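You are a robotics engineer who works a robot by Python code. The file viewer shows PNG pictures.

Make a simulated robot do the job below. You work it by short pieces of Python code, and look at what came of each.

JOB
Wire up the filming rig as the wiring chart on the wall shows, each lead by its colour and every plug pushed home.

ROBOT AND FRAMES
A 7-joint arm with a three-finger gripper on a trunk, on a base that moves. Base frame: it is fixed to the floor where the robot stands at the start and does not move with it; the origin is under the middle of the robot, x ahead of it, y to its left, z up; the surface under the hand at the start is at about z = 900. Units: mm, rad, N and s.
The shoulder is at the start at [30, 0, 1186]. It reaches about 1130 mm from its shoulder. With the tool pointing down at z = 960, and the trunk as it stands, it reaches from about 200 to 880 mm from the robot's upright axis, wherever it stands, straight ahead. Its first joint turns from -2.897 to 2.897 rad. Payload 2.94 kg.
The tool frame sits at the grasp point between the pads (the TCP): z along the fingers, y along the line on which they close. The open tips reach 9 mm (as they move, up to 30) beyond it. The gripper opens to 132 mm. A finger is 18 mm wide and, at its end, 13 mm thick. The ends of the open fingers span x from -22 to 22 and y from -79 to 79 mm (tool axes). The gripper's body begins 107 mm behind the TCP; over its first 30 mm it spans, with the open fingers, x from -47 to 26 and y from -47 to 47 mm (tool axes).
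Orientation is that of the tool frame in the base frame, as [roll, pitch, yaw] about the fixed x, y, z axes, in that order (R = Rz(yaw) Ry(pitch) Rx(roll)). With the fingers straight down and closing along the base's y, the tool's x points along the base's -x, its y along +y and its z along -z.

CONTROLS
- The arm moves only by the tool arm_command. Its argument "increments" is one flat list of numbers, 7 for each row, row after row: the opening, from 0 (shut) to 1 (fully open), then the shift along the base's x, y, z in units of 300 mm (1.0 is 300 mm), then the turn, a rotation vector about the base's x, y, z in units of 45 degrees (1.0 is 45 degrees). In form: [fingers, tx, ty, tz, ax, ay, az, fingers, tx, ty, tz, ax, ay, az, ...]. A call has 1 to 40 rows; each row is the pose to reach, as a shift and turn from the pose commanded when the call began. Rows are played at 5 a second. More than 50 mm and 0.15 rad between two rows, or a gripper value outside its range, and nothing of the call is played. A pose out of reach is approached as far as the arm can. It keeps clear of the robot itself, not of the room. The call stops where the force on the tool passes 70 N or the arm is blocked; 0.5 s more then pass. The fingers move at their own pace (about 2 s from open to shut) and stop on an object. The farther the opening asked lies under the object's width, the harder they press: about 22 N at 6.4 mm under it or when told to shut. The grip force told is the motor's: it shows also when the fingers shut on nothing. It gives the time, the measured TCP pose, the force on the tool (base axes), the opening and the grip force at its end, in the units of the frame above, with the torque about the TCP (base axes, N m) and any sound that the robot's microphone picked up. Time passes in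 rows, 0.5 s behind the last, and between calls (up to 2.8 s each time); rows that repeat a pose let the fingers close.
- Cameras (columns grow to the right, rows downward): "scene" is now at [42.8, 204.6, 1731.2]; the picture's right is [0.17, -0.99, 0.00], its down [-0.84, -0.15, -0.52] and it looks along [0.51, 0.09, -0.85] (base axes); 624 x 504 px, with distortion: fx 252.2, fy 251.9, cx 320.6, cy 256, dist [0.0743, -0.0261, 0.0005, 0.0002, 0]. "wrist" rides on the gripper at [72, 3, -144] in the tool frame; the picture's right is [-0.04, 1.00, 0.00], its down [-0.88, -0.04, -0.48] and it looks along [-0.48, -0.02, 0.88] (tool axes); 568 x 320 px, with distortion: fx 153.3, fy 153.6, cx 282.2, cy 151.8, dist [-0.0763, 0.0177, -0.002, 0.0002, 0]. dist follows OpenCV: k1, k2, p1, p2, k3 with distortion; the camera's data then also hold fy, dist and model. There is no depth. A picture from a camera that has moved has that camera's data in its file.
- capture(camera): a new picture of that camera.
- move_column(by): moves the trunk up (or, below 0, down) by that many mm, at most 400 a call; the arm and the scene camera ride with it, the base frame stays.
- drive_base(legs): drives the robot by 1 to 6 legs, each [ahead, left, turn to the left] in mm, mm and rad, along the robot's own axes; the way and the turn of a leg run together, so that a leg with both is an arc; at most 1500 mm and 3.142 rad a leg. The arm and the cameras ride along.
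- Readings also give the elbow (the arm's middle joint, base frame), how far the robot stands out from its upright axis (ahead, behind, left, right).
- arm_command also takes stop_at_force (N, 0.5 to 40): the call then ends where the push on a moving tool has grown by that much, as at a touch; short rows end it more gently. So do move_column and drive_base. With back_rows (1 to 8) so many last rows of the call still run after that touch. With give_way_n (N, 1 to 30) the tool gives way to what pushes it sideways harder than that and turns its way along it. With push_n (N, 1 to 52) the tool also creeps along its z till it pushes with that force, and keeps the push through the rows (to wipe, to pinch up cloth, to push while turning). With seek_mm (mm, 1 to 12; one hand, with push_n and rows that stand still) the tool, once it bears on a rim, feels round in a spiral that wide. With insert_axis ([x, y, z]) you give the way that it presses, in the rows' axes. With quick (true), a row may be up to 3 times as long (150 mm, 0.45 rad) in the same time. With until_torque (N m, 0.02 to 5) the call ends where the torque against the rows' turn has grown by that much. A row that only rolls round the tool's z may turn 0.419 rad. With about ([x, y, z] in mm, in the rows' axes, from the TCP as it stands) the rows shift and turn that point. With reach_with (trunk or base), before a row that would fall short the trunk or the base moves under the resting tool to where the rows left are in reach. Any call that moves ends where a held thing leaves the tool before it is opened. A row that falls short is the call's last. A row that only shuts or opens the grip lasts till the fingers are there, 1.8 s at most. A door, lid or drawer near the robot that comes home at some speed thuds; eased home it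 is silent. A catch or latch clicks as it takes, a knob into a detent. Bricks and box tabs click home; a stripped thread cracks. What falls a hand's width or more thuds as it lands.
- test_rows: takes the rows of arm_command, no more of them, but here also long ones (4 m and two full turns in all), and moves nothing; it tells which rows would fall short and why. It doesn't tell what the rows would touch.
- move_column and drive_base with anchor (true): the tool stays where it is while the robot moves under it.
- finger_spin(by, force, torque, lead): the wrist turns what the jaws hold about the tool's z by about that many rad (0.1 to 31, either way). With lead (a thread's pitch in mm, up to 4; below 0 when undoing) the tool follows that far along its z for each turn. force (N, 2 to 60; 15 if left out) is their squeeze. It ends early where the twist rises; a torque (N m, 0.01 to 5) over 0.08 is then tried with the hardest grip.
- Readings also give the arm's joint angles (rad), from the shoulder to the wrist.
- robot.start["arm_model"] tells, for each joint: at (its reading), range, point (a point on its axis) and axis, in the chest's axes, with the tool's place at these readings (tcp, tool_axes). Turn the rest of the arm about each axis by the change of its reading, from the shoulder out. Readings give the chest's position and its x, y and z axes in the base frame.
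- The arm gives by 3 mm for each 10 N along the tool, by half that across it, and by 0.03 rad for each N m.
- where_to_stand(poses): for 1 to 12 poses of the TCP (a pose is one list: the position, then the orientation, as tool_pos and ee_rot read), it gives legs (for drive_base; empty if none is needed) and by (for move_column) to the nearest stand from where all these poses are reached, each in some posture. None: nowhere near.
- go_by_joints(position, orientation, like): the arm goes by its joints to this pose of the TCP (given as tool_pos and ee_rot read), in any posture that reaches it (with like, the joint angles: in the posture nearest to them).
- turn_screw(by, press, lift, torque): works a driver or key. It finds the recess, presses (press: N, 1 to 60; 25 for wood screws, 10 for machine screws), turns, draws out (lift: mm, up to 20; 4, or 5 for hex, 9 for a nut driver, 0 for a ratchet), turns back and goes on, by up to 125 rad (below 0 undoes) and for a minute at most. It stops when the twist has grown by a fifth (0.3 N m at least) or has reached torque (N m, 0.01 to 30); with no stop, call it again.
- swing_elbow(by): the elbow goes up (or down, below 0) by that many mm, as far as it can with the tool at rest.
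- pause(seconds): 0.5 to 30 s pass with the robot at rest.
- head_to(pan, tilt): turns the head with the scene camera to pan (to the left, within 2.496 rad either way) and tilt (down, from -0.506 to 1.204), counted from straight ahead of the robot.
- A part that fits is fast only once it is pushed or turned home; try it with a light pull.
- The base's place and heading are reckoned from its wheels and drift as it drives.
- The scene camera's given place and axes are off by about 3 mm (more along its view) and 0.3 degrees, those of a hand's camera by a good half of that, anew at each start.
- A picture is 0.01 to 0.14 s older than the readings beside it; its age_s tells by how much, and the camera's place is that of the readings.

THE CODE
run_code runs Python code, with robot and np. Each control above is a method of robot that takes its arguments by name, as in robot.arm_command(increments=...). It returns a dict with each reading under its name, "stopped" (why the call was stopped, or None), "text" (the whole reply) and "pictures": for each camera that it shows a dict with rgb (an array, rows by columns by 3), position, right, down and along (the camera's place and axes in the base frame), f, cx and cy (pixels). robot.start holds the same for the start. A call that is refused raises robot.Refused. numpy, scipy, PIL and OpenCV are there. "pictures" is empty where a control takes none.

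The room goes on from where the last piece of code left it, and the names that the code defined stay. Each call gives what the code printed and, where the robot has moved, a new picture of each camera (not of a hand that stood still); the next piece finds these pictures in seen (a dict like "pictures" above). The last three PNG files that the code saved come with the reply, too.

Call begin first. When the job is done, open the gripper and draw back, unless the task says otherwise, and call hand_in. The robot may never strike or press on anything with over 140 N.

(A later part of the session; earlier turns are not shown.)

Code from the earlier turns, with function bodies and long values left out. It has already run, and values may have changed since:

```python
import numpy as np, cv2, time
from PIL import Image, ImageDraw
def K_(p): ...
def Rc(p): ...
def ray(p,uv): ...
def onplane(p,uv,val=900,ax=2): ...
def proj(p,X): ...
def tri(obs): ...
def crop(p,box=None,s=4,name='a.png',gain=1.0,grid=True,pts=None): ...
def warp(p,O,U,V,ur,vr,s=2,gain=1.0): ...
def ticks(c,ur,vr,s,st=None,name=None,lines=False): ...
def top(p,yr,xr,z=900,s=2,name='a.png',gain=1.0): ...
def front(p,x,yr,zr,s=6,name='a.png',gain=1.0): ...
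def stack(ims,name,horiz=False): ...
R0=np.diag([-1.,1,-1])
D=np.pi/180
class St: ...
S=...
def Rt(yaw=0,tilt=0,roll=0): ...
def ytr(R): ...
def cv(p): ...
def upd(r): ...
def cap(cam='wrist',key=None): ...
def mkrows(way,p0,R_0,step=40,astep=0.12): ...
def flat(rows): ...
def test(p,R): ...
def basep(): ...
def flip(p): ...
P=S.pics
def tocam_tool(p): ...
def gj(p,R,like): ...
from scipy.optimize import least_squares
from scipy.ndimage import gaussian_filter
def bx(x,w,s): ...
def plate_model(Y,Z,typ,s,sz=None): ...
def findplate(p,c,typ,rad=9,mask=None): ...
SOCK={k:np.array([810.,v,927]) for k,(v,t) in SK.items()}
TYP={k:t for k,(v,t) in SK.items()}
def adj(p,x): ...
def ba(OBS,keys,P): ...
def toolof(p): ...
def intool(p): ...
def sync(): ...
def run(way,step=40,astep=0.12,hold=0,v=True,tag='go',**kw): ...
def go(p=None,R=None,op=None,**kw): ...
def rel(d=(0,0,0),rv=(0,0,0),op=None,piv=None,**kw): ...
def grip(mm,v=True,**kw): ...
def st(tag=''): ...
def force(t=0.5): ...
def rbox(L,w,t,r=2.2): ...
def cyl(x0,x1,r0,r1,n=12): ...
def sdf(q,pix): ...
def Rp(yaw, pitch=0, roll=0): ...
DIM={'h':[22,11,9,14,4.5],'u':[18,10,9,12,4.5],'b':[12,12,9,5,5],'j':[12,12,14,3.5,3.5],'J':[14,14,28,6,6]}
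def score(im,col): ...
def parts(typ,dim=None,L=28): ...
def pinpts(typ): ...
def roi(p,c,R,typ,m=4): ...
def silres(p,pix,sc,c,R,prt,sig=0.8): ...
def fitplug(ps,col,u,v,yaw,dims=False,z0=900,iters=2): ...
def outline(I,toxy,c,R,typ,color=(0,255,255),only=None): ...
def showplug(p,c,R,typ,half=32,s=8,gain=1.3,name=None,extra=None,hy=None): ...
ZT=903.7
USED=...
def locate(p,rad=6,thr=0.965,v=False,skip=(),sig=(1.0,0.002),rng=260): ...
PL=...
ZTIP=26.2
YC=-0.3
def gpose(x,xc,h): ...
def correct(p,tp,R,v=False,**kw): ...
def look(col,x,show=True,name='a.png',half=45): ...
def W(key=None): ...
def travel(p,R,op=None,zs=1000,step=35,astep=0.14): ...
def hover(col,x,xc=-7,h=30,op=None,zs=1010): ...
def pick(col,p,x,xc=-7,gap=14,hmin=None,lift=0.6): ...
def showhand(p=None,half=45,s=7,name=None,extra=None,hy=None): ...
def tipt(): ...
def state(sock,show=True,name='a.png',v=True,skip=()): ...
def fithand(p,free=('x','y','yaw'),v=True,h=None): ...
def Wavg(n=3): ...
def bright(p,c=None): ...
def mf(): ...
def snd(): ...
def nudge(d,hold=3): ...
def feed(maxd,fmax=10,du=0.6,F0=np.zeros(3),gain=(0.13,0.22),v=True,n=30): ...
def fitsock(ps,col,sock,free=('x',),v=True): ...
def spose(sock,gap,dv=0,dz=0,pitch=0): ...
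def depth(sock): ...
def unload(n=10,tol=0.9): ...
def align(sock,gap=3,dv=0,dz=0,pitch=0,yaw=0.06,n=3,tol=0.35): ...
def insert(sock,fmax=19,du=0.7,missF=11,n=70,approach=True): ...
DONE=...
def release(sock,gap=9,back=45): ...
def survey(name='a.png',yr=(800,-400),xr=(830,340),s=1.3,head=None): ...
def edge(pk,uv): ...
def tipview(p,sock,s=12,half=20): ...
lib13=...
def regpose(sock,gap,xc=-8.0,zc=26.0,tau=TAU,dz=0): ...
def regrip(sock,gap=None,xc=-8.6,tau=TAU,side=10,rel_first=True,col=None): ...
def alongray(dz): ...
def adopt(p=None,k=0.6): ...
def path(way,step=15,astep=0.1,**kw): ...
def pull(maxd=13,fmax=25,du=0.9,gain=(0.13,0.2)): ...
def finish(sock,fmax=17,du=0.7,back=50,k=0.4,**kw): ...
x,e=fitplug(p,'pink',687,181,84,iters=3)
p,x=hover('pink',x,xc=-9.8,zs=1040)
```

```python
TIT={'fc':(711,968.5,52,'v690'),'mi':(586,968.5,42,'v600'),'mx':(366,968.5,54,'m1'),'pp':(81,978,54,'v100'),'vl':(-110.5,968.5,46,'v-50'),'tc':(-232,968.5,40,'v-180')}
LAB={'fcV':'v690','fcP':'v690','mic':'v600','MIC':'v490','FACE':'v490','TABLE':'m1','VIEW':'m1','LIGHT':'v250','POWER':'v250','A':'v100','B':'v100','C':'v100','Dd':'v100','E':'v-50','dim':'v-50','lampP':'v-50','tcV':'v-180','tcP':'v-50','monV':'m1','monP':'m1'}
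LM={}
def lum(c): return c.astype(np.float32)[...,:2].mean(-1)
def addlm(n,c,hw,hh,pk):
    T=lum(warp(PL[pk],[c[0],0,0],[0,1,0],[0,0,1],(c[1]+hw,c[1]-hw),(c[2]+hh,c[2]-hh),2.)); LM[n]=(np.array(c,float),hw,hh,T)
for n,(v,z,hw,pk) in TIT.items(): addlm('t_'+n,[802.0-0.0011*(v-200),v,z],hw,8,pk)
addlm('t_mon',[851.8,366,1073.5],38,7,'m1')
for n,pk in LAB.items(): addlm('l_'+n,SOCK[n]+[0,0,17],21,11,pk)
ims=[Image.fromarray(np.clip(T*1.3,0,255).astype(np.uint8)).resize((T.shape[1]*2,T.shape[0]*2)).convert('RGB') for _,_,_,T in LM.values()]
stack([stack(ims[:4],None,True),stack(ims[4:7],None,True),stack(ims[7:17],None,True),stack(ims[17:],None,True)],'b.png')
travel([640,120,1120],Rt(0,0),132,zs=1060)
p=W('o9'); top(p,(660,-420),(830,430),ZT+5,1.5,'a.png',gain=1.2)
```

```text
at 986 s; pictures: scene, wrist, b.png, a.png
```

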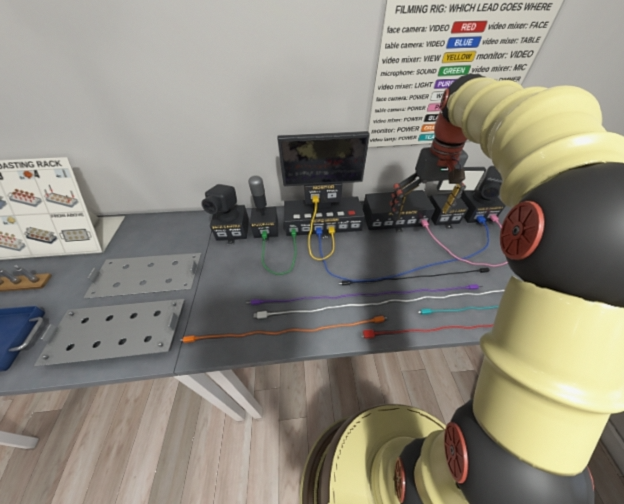

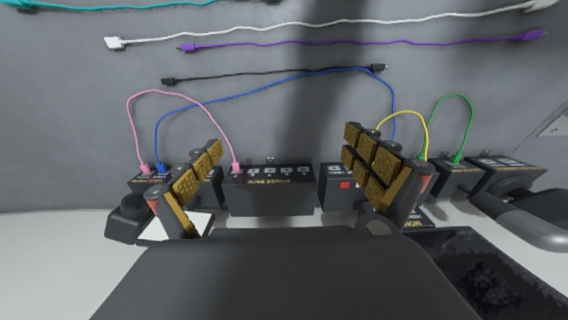

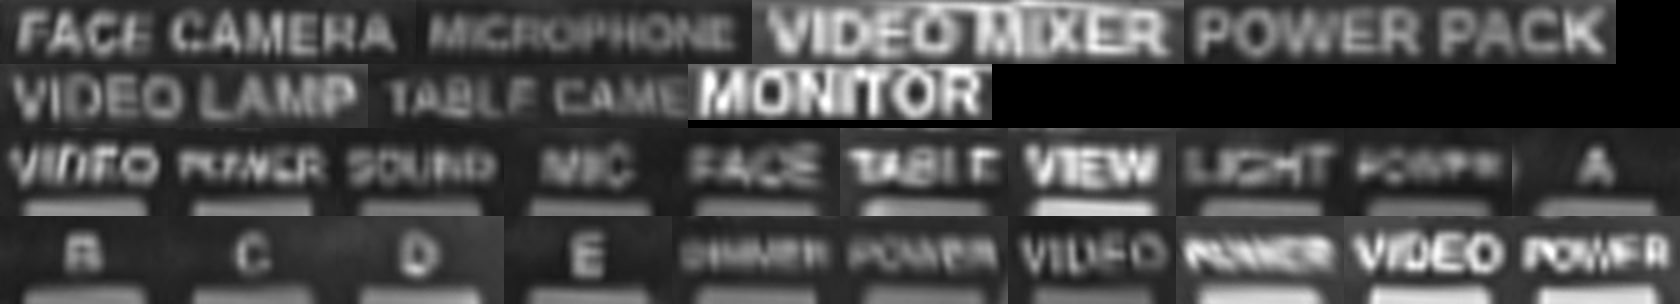

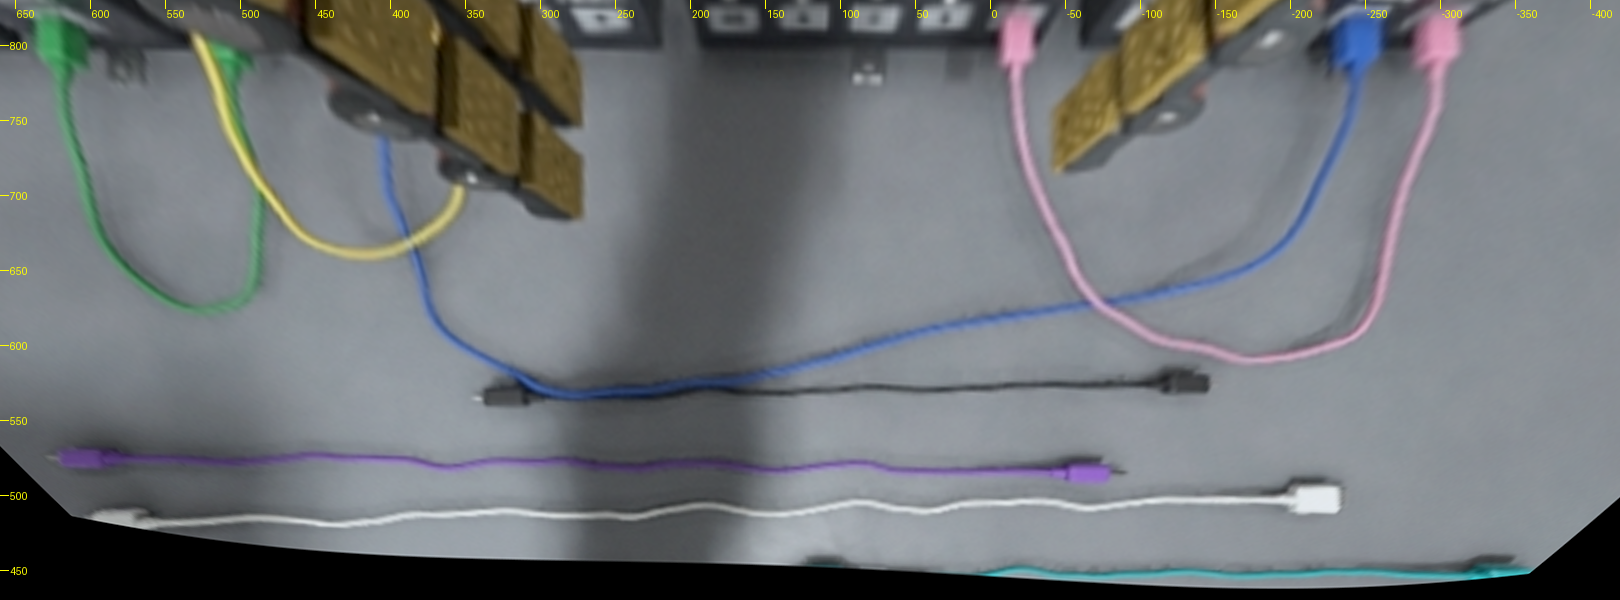

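```python
lib15=r'''
def findlm(p,n,rad=5):
    c,hw,hh,T=LM[n]; q=proj(p,[c+[0,hw,0],c-[0,hw,0]]); H,Wd=p['rgb'].shape[:2]
    if q[:,0].min()<3 or q[:,0].max()>Wd-3 or q[:,1].min()<90 or q[:,1].max()>H-8: return None
    im=lum(warp(p,[c[0],0,0],[0,1,0],[0,0,1],(c[1]+hw+rad,c[1]-hw-rad),(c[2]+hh+rad,c[2]-hh-rad),2.))
    g=lambda a: gaussian_filter(a,(2.4,1.6))
    m=cv2.matchTemplate(g(im),g(T),cv2.TM_CCOEFF_NORMED); _,mx,_,(i,j)=cv2.minMaxLoc(m)
    if not(0<i<m.shape[1]-1 and 0<j<m.shape[0]-1): return None
    di=.5*(m[j,i-1]-m[j,i+1])/(m[j,i-1]-2*m[j,i]+m[j,i+1]); dj=.5*(m[j-1,i]-m[j+1,i])/(m[j-1,i]-2*m[j,i]+m[j+1,i])
    X=c+[0,rad-(i+di)/2,rad-(j+dj)/2]; return X,proj(p,X),mx
def locate(p,rad=6,thr=0.965,v=False,skip=(),sig=(1.0,0.002),rng=260,plates=True,labels=True):
    o=[]
    for n,c in SOCK.items():
        if not plates or n in USED or n in skip or abs(c[1]-p['position'][1])>rng: continue
        r=findplate(p,c,TYP[n],rad=rad)
        if r and r[2]>thr and np.abs(r[0]-c).max()<rad+1: o.append((n,r[1],c,0.1))
    if labels and len(o)<5:
        for n,(c,hw,hh,T) in LM.items():
            if abs(c[1]-p['position'][1])>rng-40: continue
            r=findlm(p,n,rad)
            if r and r[2]>0.86: o.append((n,r[1],c,0.22))
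    if not o:
        if v: print('no plates')
        return p
    while True:
        X=np.array([a[2] for a in o]); U=np.array([a[1] for a in o]); w=np.array([a[3] for a in o])[:,None]
        def f(x): return np.r_[x[:3]/sig[0],x[3:]/sig[1],((proj(adj(p,x),X)-U)/w).ravel()]
        r=least_squares(f,np.zeros(6),x_scale=[1,1,1,.003,.003,.003],loss='soft_l1')
        if len(o)>2 and np.abs(r.fun[6:]).max()>3.5: o.pop(np.argmax(np.abs(r.fun[6:]))//2)
        else: break
    q=adj(p,r.x); q['n']=len(o)
    if v: print('loc',' '.join(a[0] for a in o),'shift',np.round(q['position']-p['position'],1),np.round(r.x[3:]/D,2),'chi %.2f'%(np.std(r.fun[6:])))
    return q
def cablegrip(u,v,yaw,op=20,zs=1030):
    tp,R=gpose([u,v,yaw],-1.3,25); travel(tp,R,op,zs=zs)
    p=W(); tp,R=gpose([u,v,yaw],-1.3,8); correct(p,tp,R,step=8); sync()
    r=rel([0,0,-13],step=0.8,stop_at_force=2.0,v=False); print('h %.1f'%(toolof(W())[0][2]-ZT-ZTIP))
    grip(0,hold=2)
'''
open('lib15.py','w').write(lib15); exec(lib15)
u_=set(USED); USED.clear()
for k in('touch','g50','g30','r3'):
    locate(P[k] if k!='g30' else P[k],v=True,labels=False); locate(P[k],v=True,plates=False)
USED.update(u_)
cablegrip(574.5,-30,-90,op=18)
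if S.r['opening']>0.5:
    path([(S.cp+[0,-3,16],S.cR),(S.cp+[-22,-60,20],S.cR),(S.cp+[-28,-190,18],S.cR),(S.cp+[-28,-205,4],S.cR)],step=8,stop_at_force=5)
grip(20,v=False); rel([0,0,60],step=20,v=False)
travel([600,-120,1120],Rt(0,0),132,zs=1060)
p=W('o9'); top(p,(360,-460),(700,400),ZT+5,2,'a.png',gain=1.2)
```

```text
loc fcV TABLE VIEW shift [-1.1  0.1  0.6] [-0.01  0.02  0.04] chi 0.41
no plates
loc fcP MIC FACE LIGHT POWER monV shift [-0.3  0.7  0.1] [ 0.01 -0.1   0.04] chi 0.58
loc l_MIC l_LIGHT l_POWER shift [-0.3  0.8  0.1] [-0.01 -0.03  0.  ] chi 0.26
loc fcP mic VIEW LIGHT POWER monV shift [-0.4  0.7  0.1] [ 0.01 -0.09  0.04] chi 0.49
loc l_mic l_VIEW l_LIGHT l_POWER shift [-0.2  0.7  0.1] [-0.01 -0.04 -0.  ] chi 0.19
loc FACE TABLE VIEW LIGHT POWER A B C Dd E shift [-1.   1.1 -0.3] [-0.06 -0.04 -0.03] chi 0.51
loc t_mx t_pp l_VIEW l_LIGHT l_POWER l_A l_B l_C l_Dd l_E shift [-1.1  0.9 -0.1] [-0.05 -0.04  0.1 ] chi 0.43
h -1.1
grip p [575.4 -28.2 929.0] ytr [-90.2 0.1 -0.2] F [0.7 -0.8 1.4] T [-0.02 0.01 0.00] op 1.2 gf 21.5 j567 [-0.00 0.98 1.03] | mean force: [-0.16, 0.02, 0.29]
at 1011 s; pictures: scene, wrist, a.png
```

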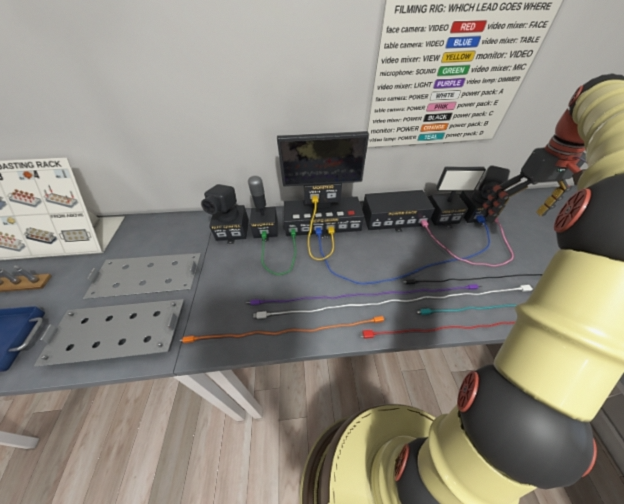

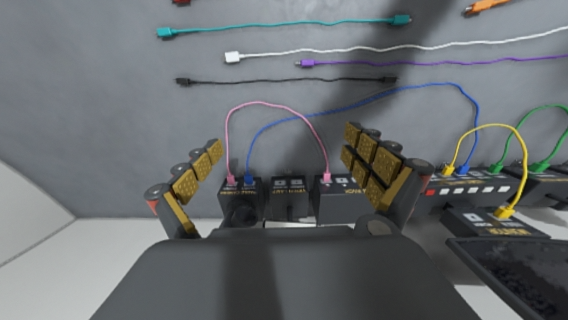

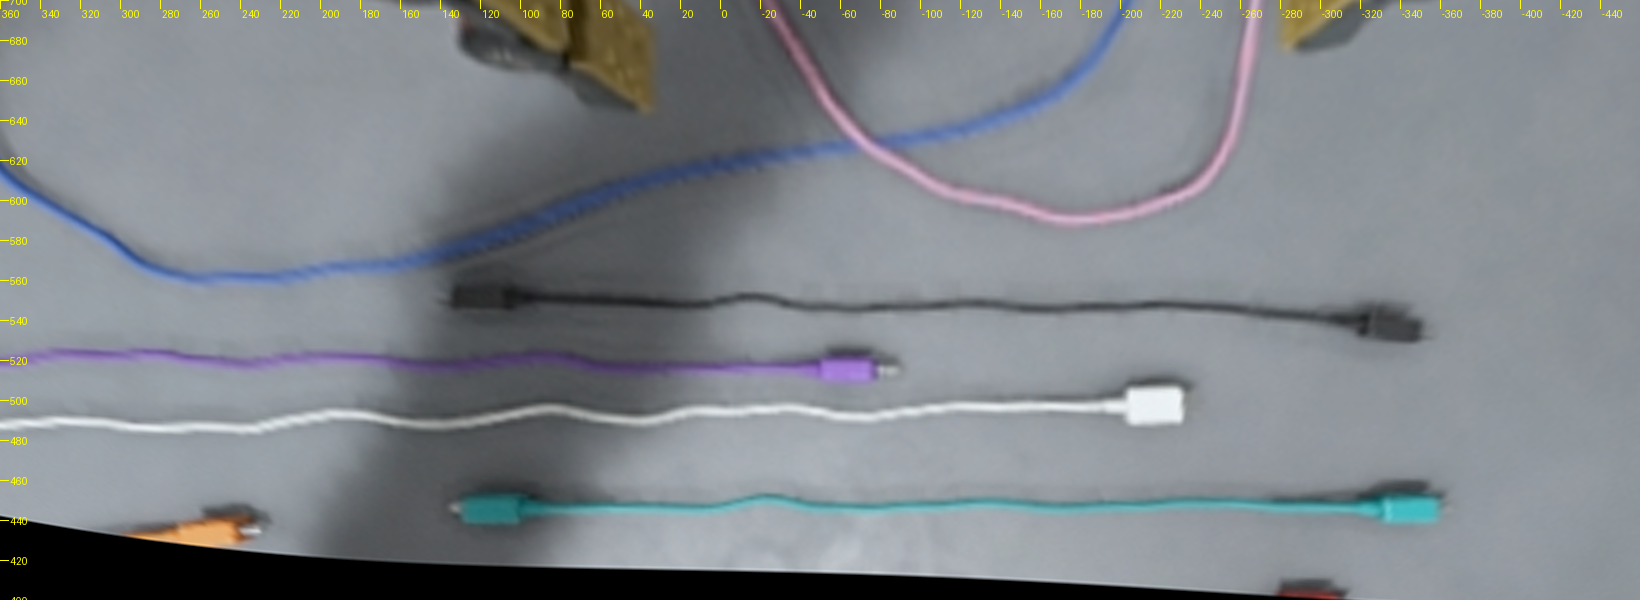

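```python
p,x=hover('black',np.array([538,-334,-96.]),xc=-9.8,zs=1060,h=20)
p=Wavg(3); x,e=fitplug(p,'black',*x,iters=2); c=np.array([x[0],x[1],ZT+5.75]); showplug(p,c,Rp(x[2]),'b',half=30,s=10,gain=1.7,name='a.png')
```

```text
plug [ 537.38 -333.97  -99.55] e 0.83 in tool [-9.6   0.99 42.02] dyaw -3.5
at 1015 s; pictures: scene, wrist, a.png
```

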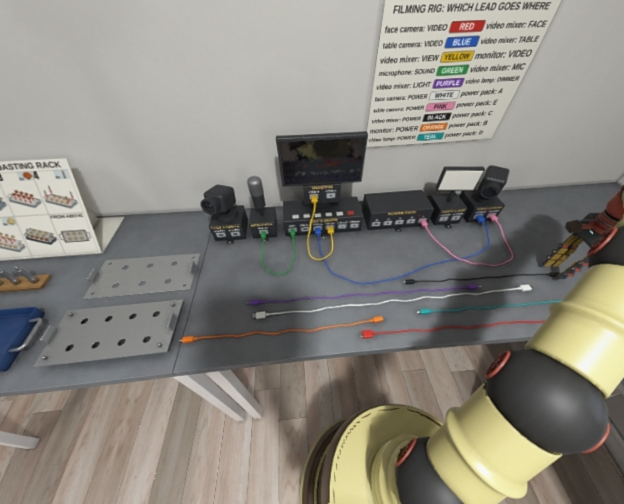

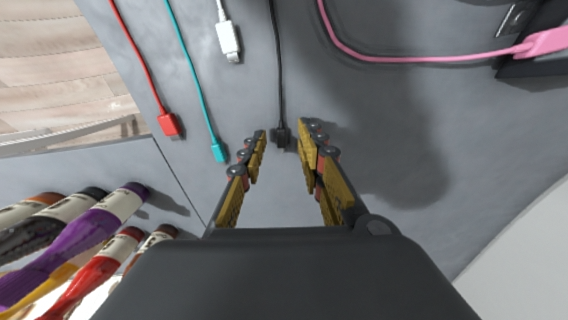

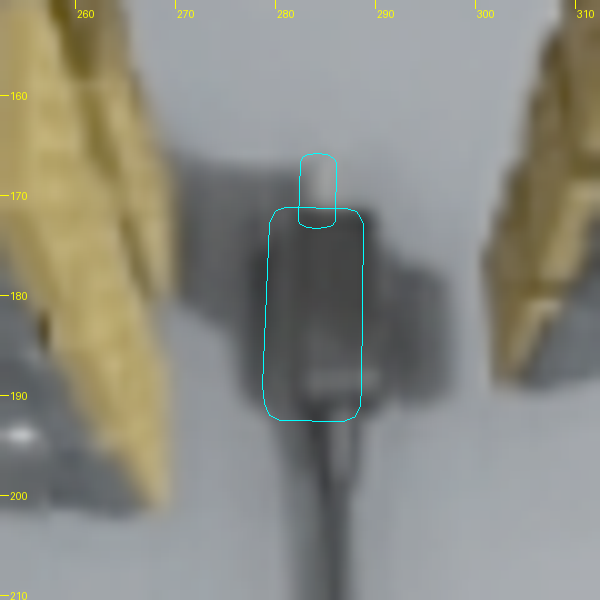

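```python
def manual(p,pin,neck,typ='b'):
    a,b=onplane(p,[pin,neck],ZT+DIM[typ][1]/2); d=(a-b)/np.linalg.norm(a-b); c=(a+b)/2
    return np.array([c[0],c[1],np.degrees(np.arctan2(d[1],d[0]))]),np.linalg.norm(a-b)
xm,L=manual(p,(285.1,168.6),(286.4,196.0)); print(xm,L,x)
xm[:2]+=np.dot(x[:2]-xm[:2],Rp(xm[2])[:2,0])*Rp(xm[2])[:2,0]
def down(p,x,xc,op):
    tp,R=gpose(x,xc,5); correct(p,tp,R,op=op,step=6,hold=1)
    r=rel([0,0,-9],step=0.8,stop_at_force=2.0,v=False); print('touch at h %.1f'%(toolof(W())[0][2]-ZT-ZTIP))
    rel([0,0,0.6],v=False)
def zoom(typ,xc,name='a.png',gain=1.7):
    p=Wavg(4); t0,R_=toolof(p); zt=(t0[2]-ZT-DIM[typ][1]/2)+1.2; print('zt %.1f'%zt)
    zt=0.75*zt+0.25*(ZTIP+1.6-DIM[typ][1]/2)
    S.h=dict(col=None,typ=typ,c=np.array([xc,YC,zt]),R=R0.T.copy())
    showplug(intool(p),S.h['c'],S.h['R'],typ,half=24,hy=28,s=14,gain=gain,name=name); return p
down(p,xm,-9.8,26)
p=zoom('b',-9.8)
```

```text
[ 534.98 -333.8   -96.08] 38.75247209354362 [ 537.34 -333.94  -99.62]
touch at h 1.0
zt 22.1
at 1018 s; pictures: scene, wrist, a.png
```

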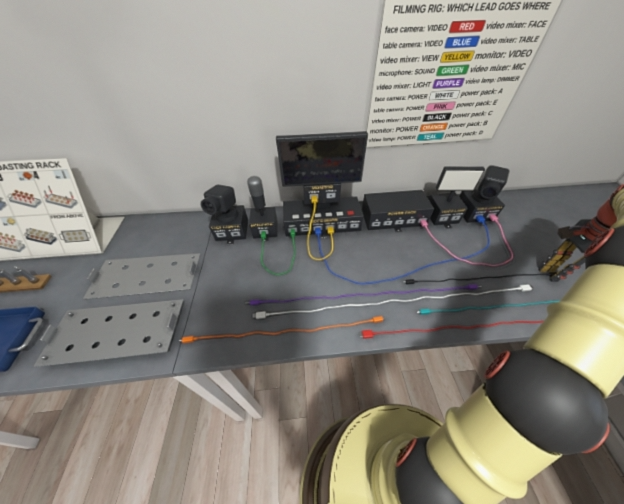

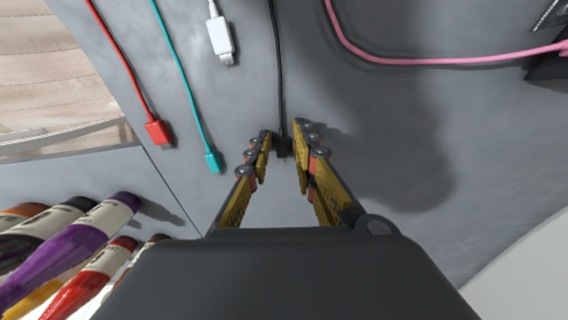

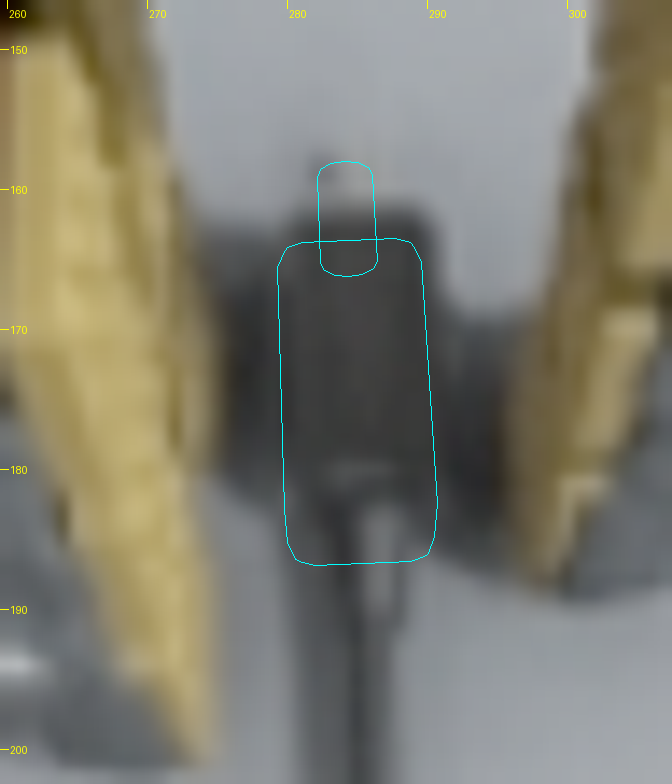

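```python
def tshift(dx,dy): 
    d=S.cR@np.array([dx,dy,0]); rel([d[0],d[1],0],v=False,hold=1)
tshift(-2.3,-0.7)
grip(0,hold=2)
p=zoom('b',-9.8); S.h['col']='black'
```

```text
grip p [536.8 -326.1 929.8] ytr [-96.0 -0.0 0.1] F [-0.1 -0.5 0.3] T [-0.01 -0.02 -0.03] op 13.2 gf 21.0 j567 [0.00 1.23 0.75] | mean force: [0.08, 0.1, -0.15]
zt 21.3
at 1020 s; pictures: scene, wrist, a.png
```

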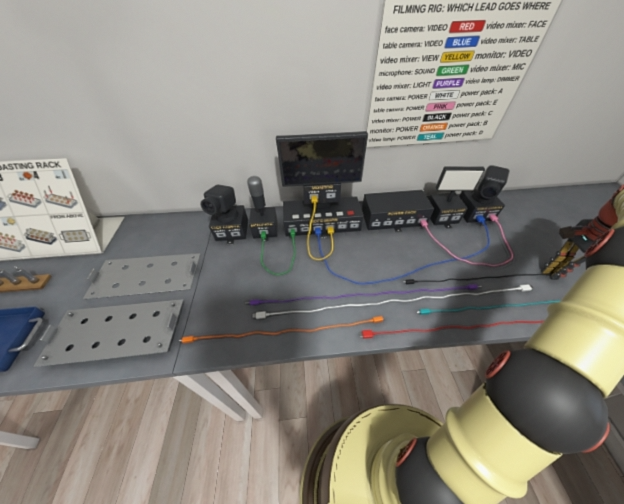

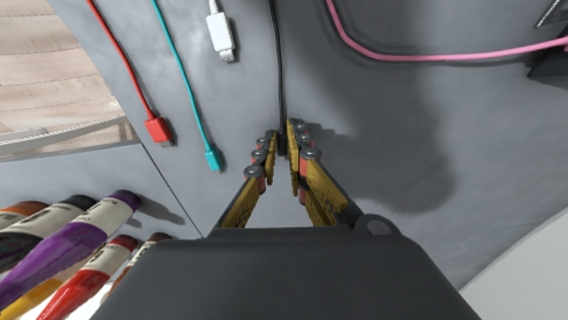

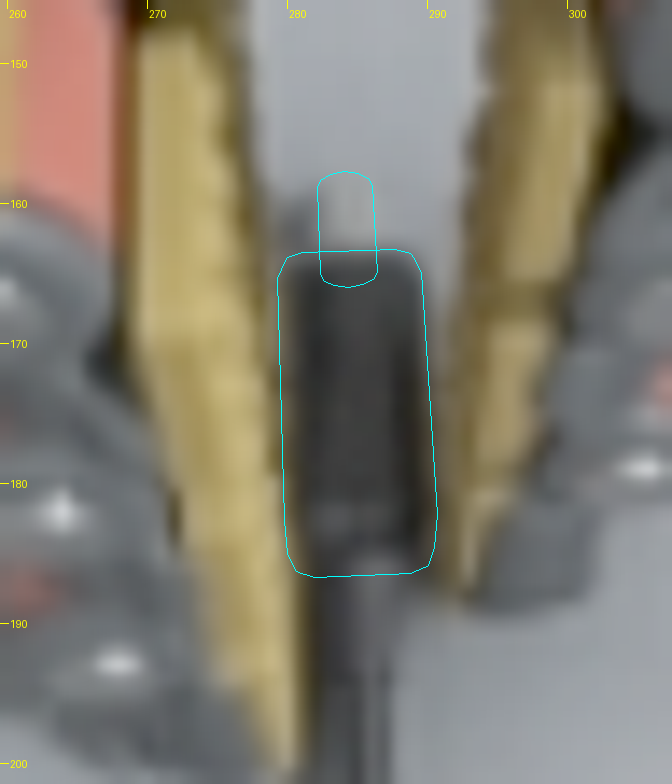

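```python
S.h['c']=np.array([-9.9,-0.45,21.8])
tp,R=spose('C',10)
if path([(S.cp+[0,5,50],S.cR),([590,-200,1090],Rt(-70)),([680,-10,1080],Rt(-20)),([730,75,1000],Rt(0)),(tp+[-10,0,8],R),(tp,R)],step=16):
    finish('C',k=0)
```

```text
adopt [-0. -0.]
aligned [-2.29 -0.09  0.14] [ 0.03  0.01 -0.44]
tip-socket [-2.29 -0.09  0.14] yaw/pitch/roll [ 0.02  0.01 -0.44]
hand fit {'x': np.float64(1.68), 'y': np.float64(-0.34), 'yaw': np.float64(-1.51)} e 0.65
contact [-0.71  0.2   0.06] [0.34 0.49 1.45]
go p [778.3 82.5 955.1] ytr [-0.1 -0.5 -0.5] F [-8.7 -0.5 -0.3] T [-0.01 0.20 0.02] op 13.2 gf 21.9 j567 [-0.01 1.23 -0.25] | mean force: [-8.67, -3.06, 0.91] ; heard: snap
0.0:(-1 -0 -0) 0.9:(-3 0 0) 1.1:(-3 0 0) 2.6:(-6 -1 -0) 3.1:(-7 2 -0) 3.7:(-9 2 -0) 4.0:(-10 -0 0) 4.2:(-11 -0 0) 6.4:(-9 -0 0) 7.1:(-9 -0 1)SND 7.8:(-9 -0 1) 8.3:(-10 -0 -1) 8.5:(-11 -1 1) 8.5:(-14 -0 1) 8.5:(-17 -0 2) 
end [8.49 0.01 0.18] [ 0.12 -0.38 -0.35] F [-17.04  -0.06   1.91] T [0.02 0.04 0.05] ['heard: snap']
unloaded [-0.98  1.14 -0.86] [ 8.48 -0.02  0.28]
black C {'x': -0.1, 'y': 0.57, 'yaw': 0.19} e 0.78
at 1069 s; pictures: scene, wrist, b.png
```

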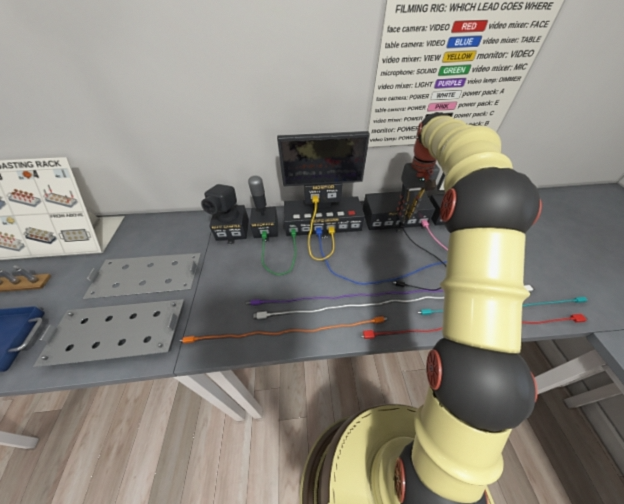

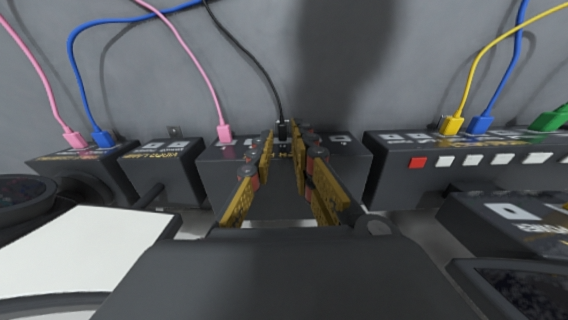

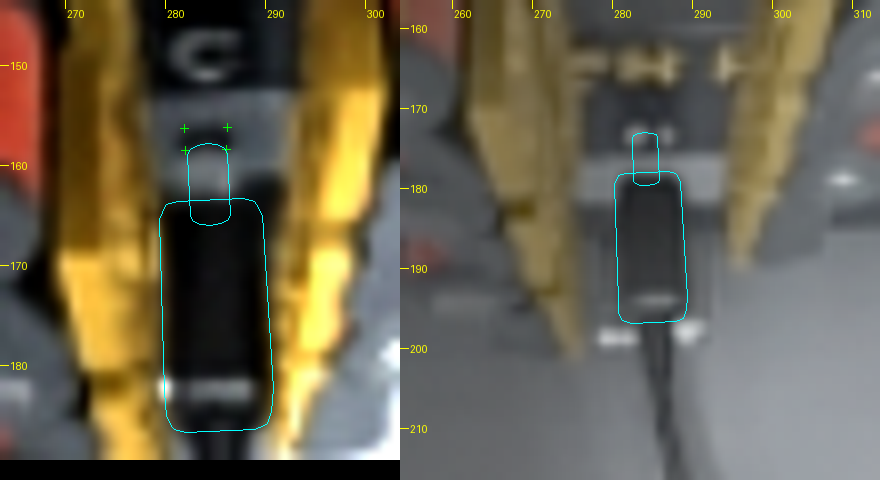

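```python
travel([600,110,1030],Rt(0,0),132,zs=1060)
p=Wavg(2); top(p,(300,-200),(720,420),ZT+5,3,'a.png',gain=1.4)
```

```text
at 1071 s; pictures: scene, wrist, a.png
```

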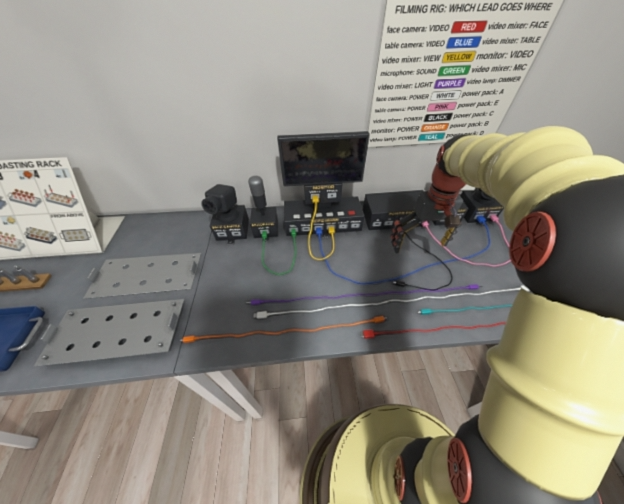

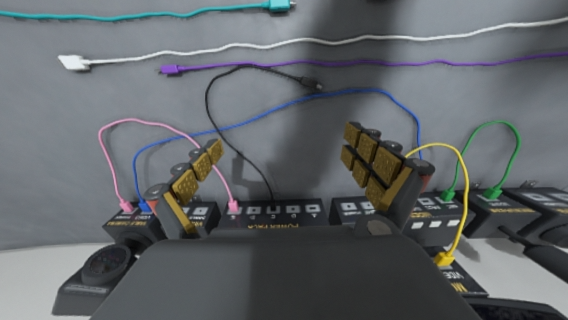

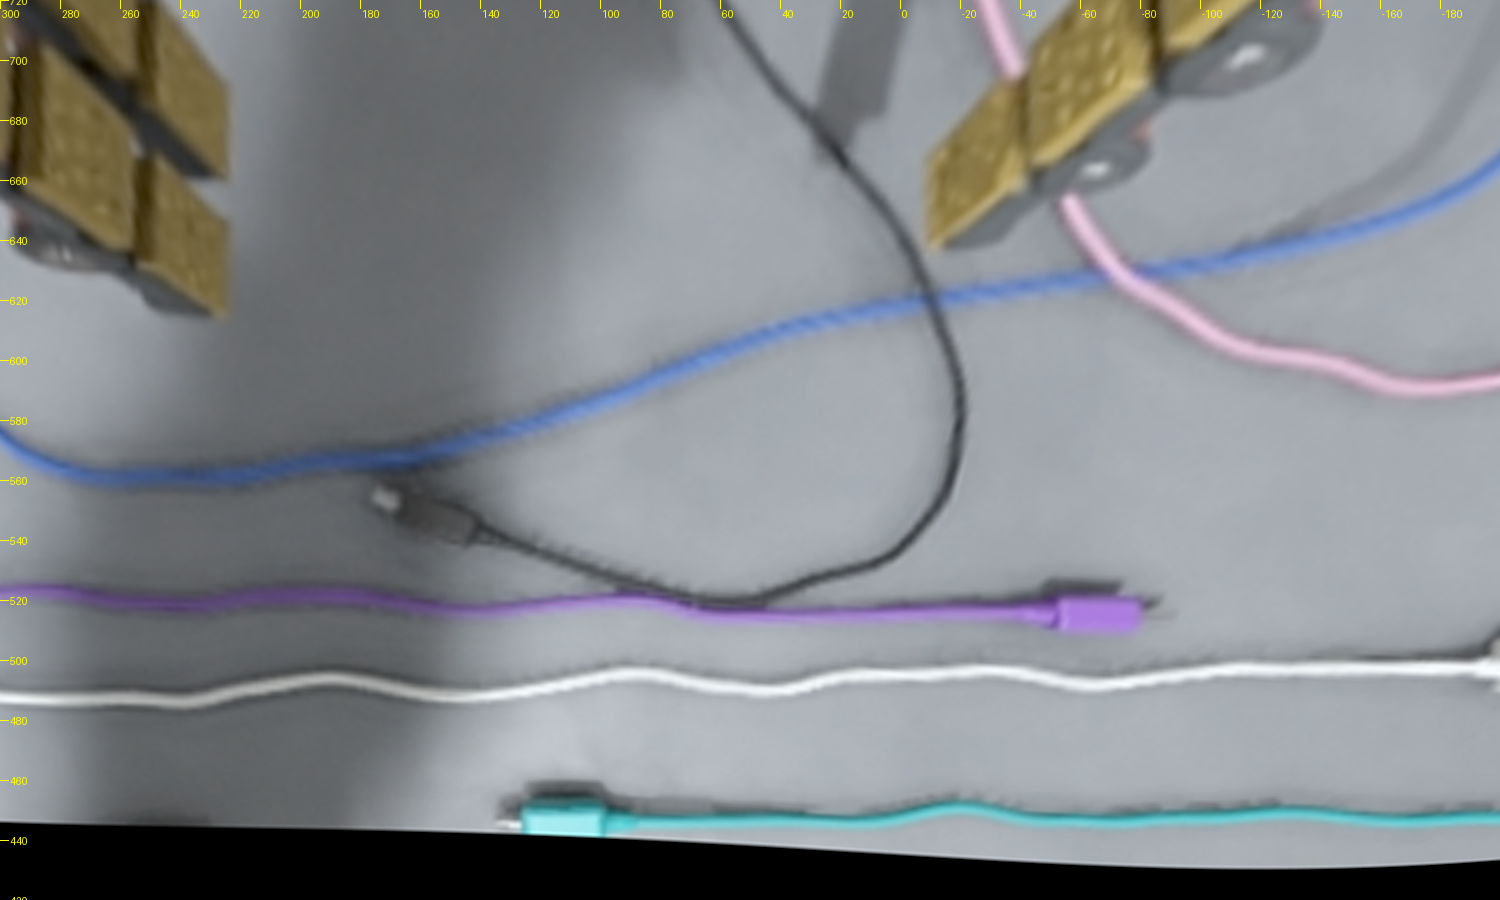

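```python
tp,R=gpose([548,154.5,69],-9.8,14); travel(tp,R,26,zs=1000)
p=Wavg(4); x=np.array([548,154.5,69.]); showplug(p,np.array([x[0],x[1],ZT+5.75]),Rp(x[2]),'b',half=32,hy=30,s=12,gain=1.7,name='a.png')
```

```text
at 1074 s; pictures: scene, wrist, a.png
```

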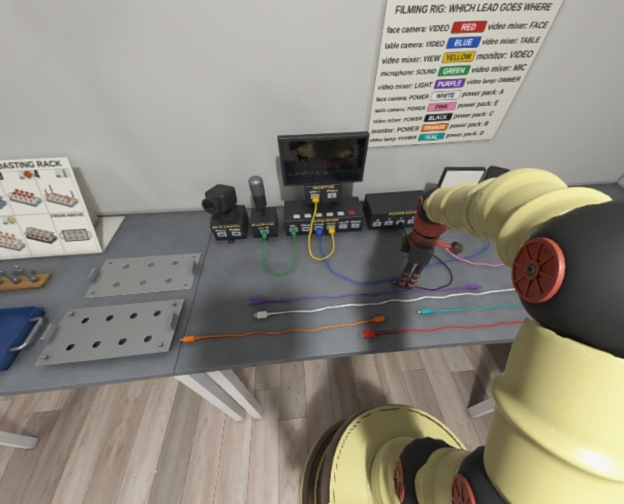

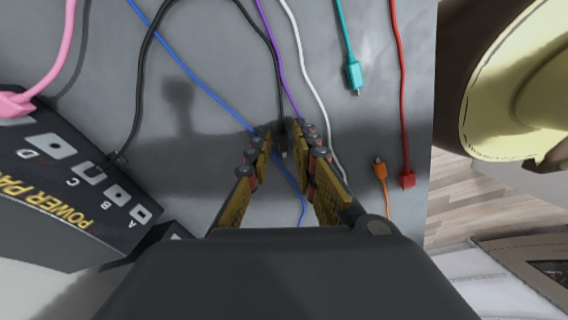

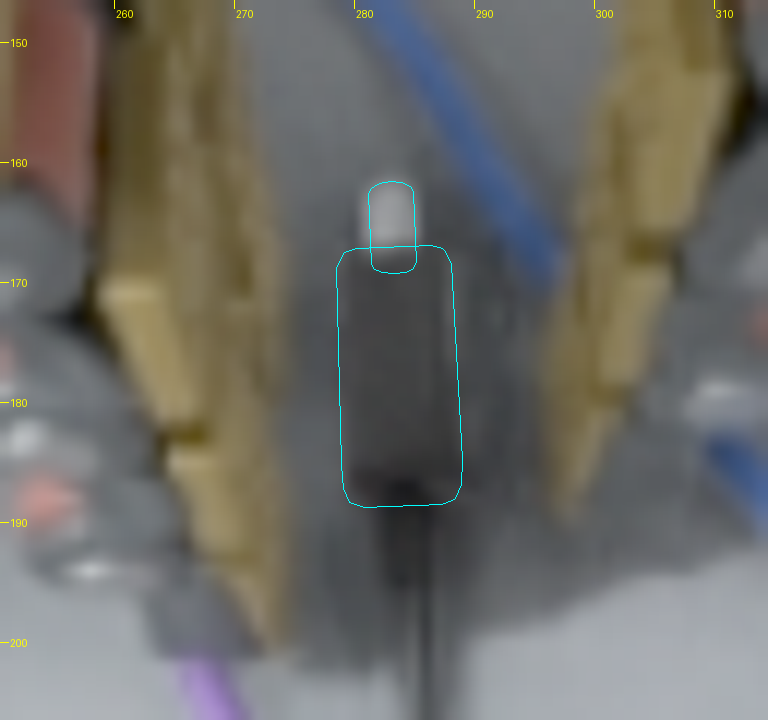

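```python
x[:2]+=Rp(69)[:2,:2]@np.array([-0.3,0.2])
tp,R=gpose(x,-9.8,13); correct(p,tp,R,op=19,step=6,hold=1)
p2=W(); tp,R=gpose(x,-9.8,7)
r=rel([0,0,-6],step=1.5,stop_at_force=2.5,v=False)
if not r['stopped']: r=rel([0,0,-11],step=0.8,stop_at_force=2.0,v=False)
print('touch at h %.1f'%(toolof(W())[0][2]-ZT-ZTIP)); rel([0,0,0.5],v=False)
p=zoom('b',-9.8)
```

```text
touch at h 2.6
zt 24.3
at 1078 s; pictures: scene, wrist, a.png
```

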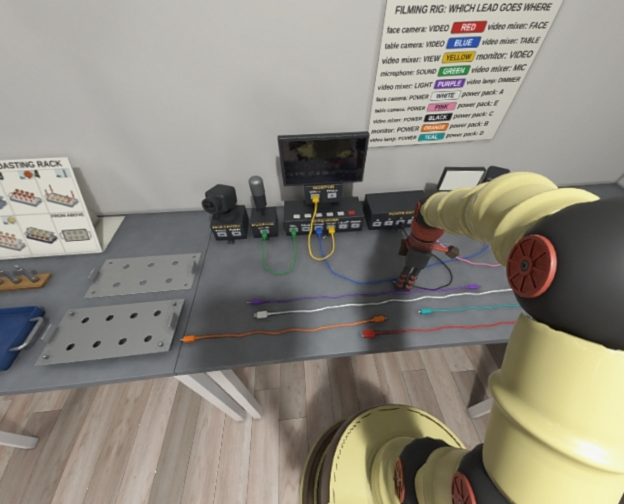

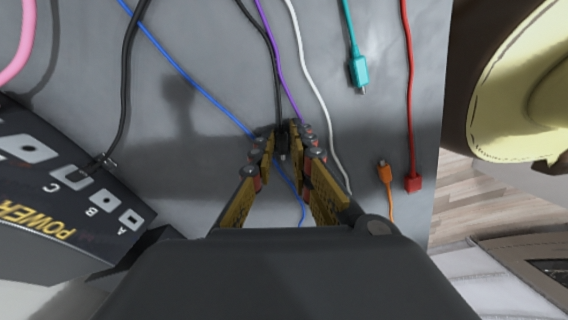

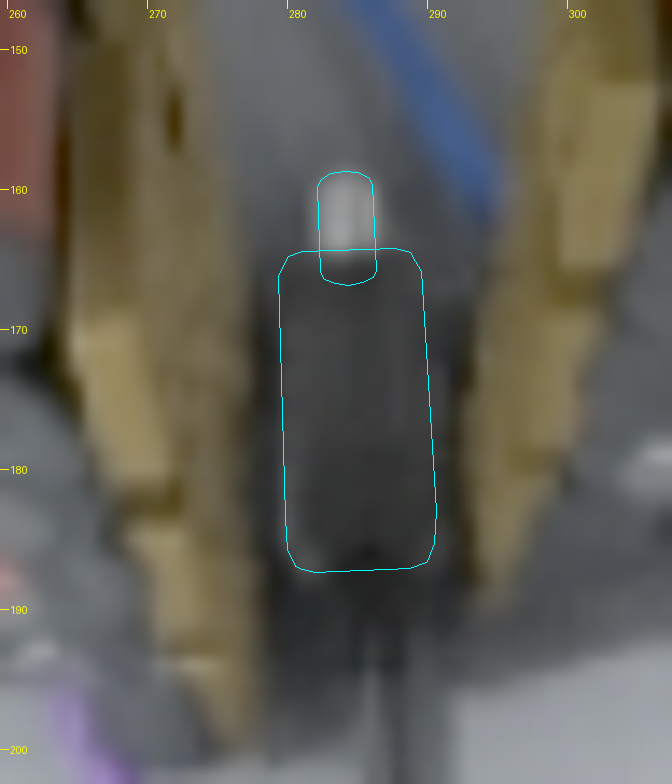

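```python
grip(0,hold=2)
S.h['c']=np.array([-10.0,-0.45,24.4]); S.h['col']='black'
rel([0,0,35],step=8)
p=Wavg(3); stack([showplug(intool(p),S.h['c'],S.h['R'],'b',half=24,hy=28,s=10,gain=1.7),crop(p,(200,110,380,260),3.7,None,gain=1.3)],'a.png',True)
```

```text
grip p [543.4 148.1 930.0] ytr [69.1 -0.1 0.3] F [-0.1 -0.2 -0.1] T [-0.02 -0.02 -0.03] op 13.4 gf 22.1 j567 [0.00 0.91 -1.46] | mean force: [0.0, 0.12, 0.17]
rel p [542.0 147.6 965.8] ytr [69.1 -0.1 0.3] F [-0.8 -0.2 -0.3] T [-0.00 0.06 -0.01] op 13.4 gf 21.6 j567 [0.00 0.99 -1.47] |
at 1081 s; pictures: scene, wrist, a.png
```

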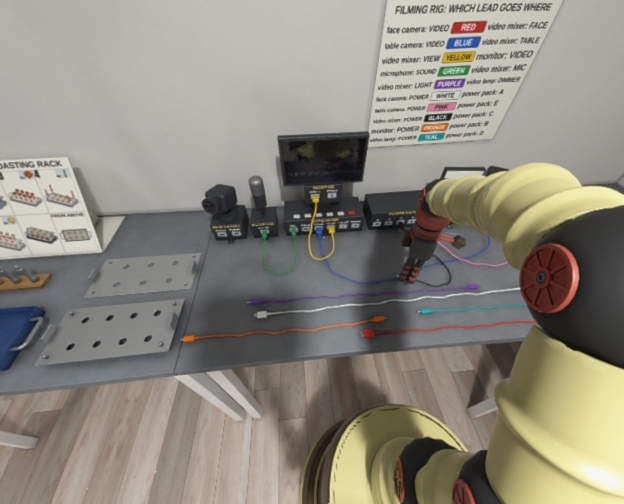

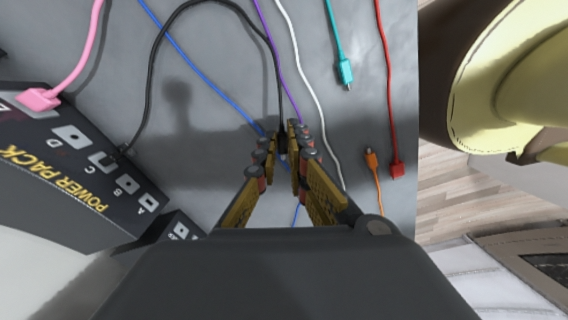

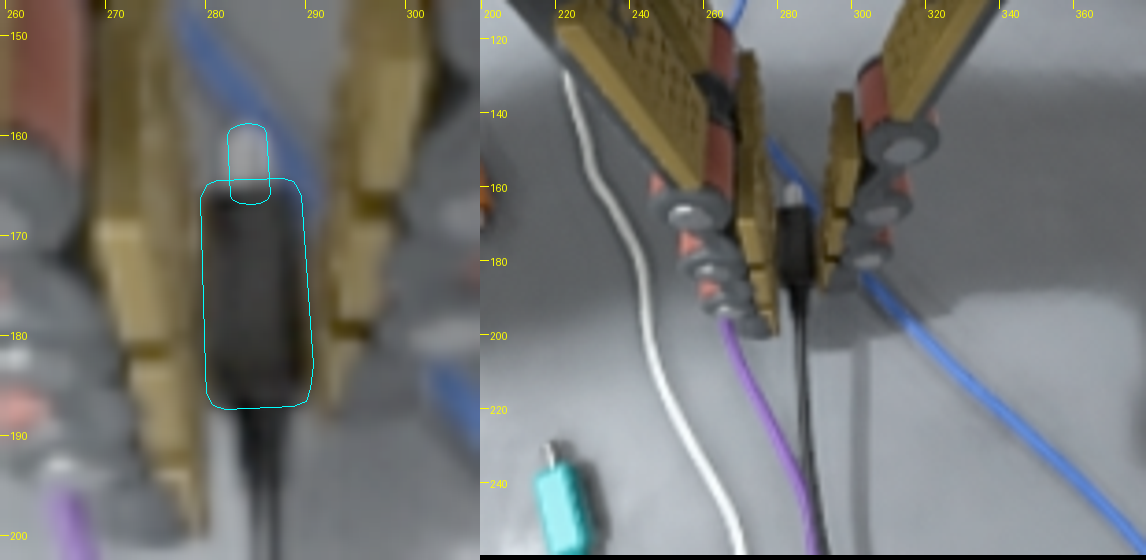

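```python
alongray(-1.1)
tp,R=spose('POWER',10)
if path([([620,220,1000],Rt(45)),([715,250,990],Rt(5)),(tp+[-10,0,8],R),(tp,R)],step=14):
    finish('POWER',k=0)
```

```text
adopt [-0. -0.]
aligned [-2.75 -0.28  0.34] [-0.13 -0.03 -0.38]
tip-socket [-2.75 -0.29  0.34] yaw/pitch/roll [-0.13 -0.03 -0.37]
hand fit {'x': np.float64(-0.09), 'y': np.float64(-0.45), 'yaw': np.float64(-1.71)} e 0.39
contact [1.11 0.24 0.16] [-0.15  1.6  -1.22]
go p [778.1 252.1 956.7] ytr [-0.2 -0.3 -0.4] F [-9.0 -0.0 0.1] T [0.01 0.19 0.01] op 13.4 gf 22.4 j567 [-0.01 1.20 -0.01] | mean force: [-8.69, -2.92, 0.93] ; heard: snap
1.5:(-3 2 0) 2.2:(-4 -1 2) 3.4:(-6 -0 0) 3.7:(-7 1 0) 4.3:(-9 -0 1) 4.4:(-10 -0 1) 4.9:(-11 -1 2) 5.2:(-11 -0 0) 8.0:(-9 -0 1)SND 7.9:(-10 -1 -0) 7.9:(-13 -0 0) 8.0:(-16 0 1) 8.0:(-17 -0 1) 8.1:(-20 2 1) 
end [8.08 0.28 0.15] [ 0.12 -0.44 -0.44] F [-19.65   1.61   0.83] T [-0.01 -0.02  0.16] ['heard: snap']
unloaded [-0.28  0.31 -0.81] [ 8.2   0.2  -0.04]
black POWER {'x': -1.65, 'y': -0.23, 'yaw': -1.33} e 0.70
at 1121 s; pictures: scene, wrist, b.png
```

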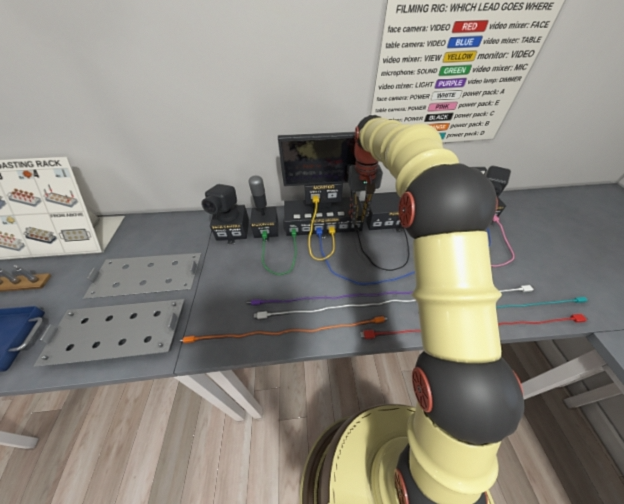

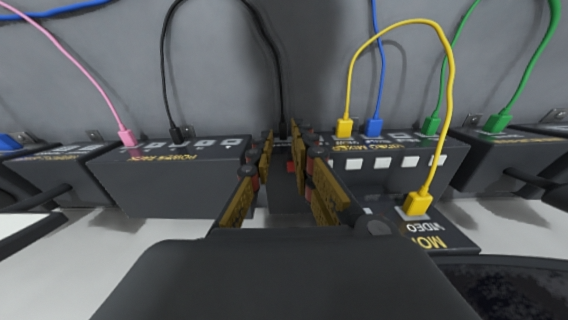

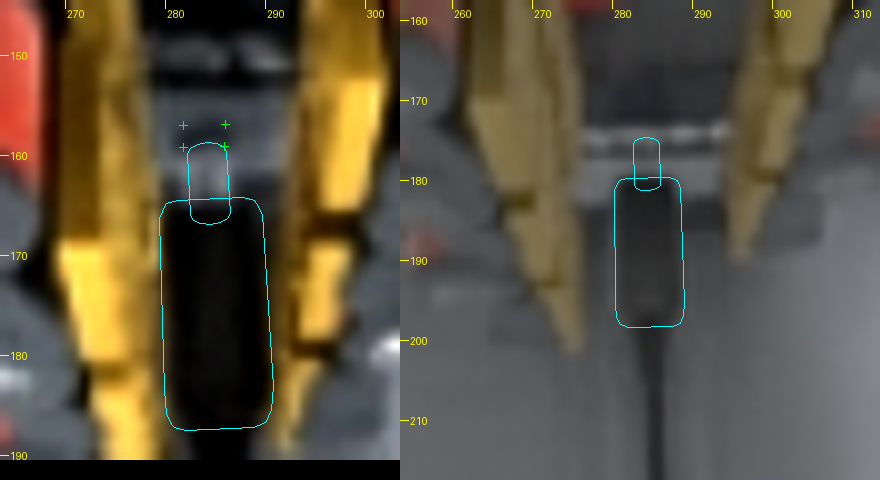

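```python
lib13=lib13.replace("tp=tp+[0,x[1]*.5,0]","tp=tp+[0,x[1]*.5*(col not in('black','white')),0]")
open('lib13.py','w').write(lib13); exec(lib13)
def seat(sock,gap=1.5):
    if regrip(sock,gap=gap,rel_first=False,col=DONE[sock],xc=-9.2,side=9):
        insert(sock,approach=False,du=0.8,fmax=17,missF=99)
        release(sock,back=50); return True
path([([740,251,1030],Rt(0,20))],step=15)
seat('POWER'); I1=S.I
path([([715,251,1040],Rt(0,32)),([715,343,1040],Rt(0,32))],step=15)
seat('VIEW'); stack([I1,S.I],'a.png',True)
```

```text
black POWER {'x': -2.9, 'y': 0.33, 'yaw': 0.16} e 0.77
gap used 1.5
grip p [765.3 251.9 950.0] ytr [0.1 31.9 0.3] F [-0.1 1.2 0.1] T [0.01 -0.01 0.00] op 13.0 gf 22.2 j567 [0.07 0.36 -0.09] | mean force: [-0.21, 0.33, -0.11]
in hand [-9.06 -0.28 25.34] F [ 0.26  0.72 -0.46]
hand fit {'x': np.float64(2.03), 'y': np.float64(-0.92), 'yaw': np.float64(-1.43)} e 0.60
contact [7.49 0.03 0.09] [ 0.21  0.4  -0.01]
7.5:(-5 1 0) 7.5:(-8 1 2) 8.1:(-9 -1 1) 8.5:(-13 -1 1) 8.6:(-15 -0 0) 8.5:(-18 2 0) 
end [ 8.51  0.26 -0.08] [0.06 0.46 0.01] F [-18.07   1.58   0.27] T [0.01 0.22 0.04] []
unloaded [-0.56  0.31  0.15] [ 8.59  0.27 -0.01]
black POWER {'x': -3.28, 'y': 0.09, 'yaw': 0.95} e 0.82
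yellow VIEW {'x': -2.14, 'y': 0.02, 'yaw': -0.0} e 0.30
gap used 1.5
grip p [765.7 344.6 950.6] ytr [-0.1 31.8 -0.1] F [1.7 0.5 -0.7] T [-0.01 0.01 0.00] op 21.3 gf 21.7 j567 [-0.21 0.39 0.32] | mean force: [0.18, 0.17, -0.03]
in hand [-8.74 -0.6  25.77] F [ 0.34  0.49 -0.45]
hand fit {'x': np.float64(0.55), 'y': np.float64(0.1), 'yaw': np.float64(-0.15)} e 0.27
contact [7.49 0.03 0.08] [ 0.8   0.15 -0.27]
7.5:(0 1 -0) 7.4:(-6 0 1) 8.1:(-10 1 1) 8.1:(-13 0 1) 8.1:(-17 1 0) 
end [ 8.09 -0.08  0.1 ] [0.45 0.99 0.29] F [-17.37   1.09   0.33] T [0.01 0.28 0.06] []
unloaded [-0.78 -0.36 -0.1 ] [ 8.15 -0.05  0.15]
yellow VIEW {'x': -1.94, 'y': 0.07, 'yaw': -0.02} e 0.28
at 1185 s; pictures: scene, wrist, a.png
```

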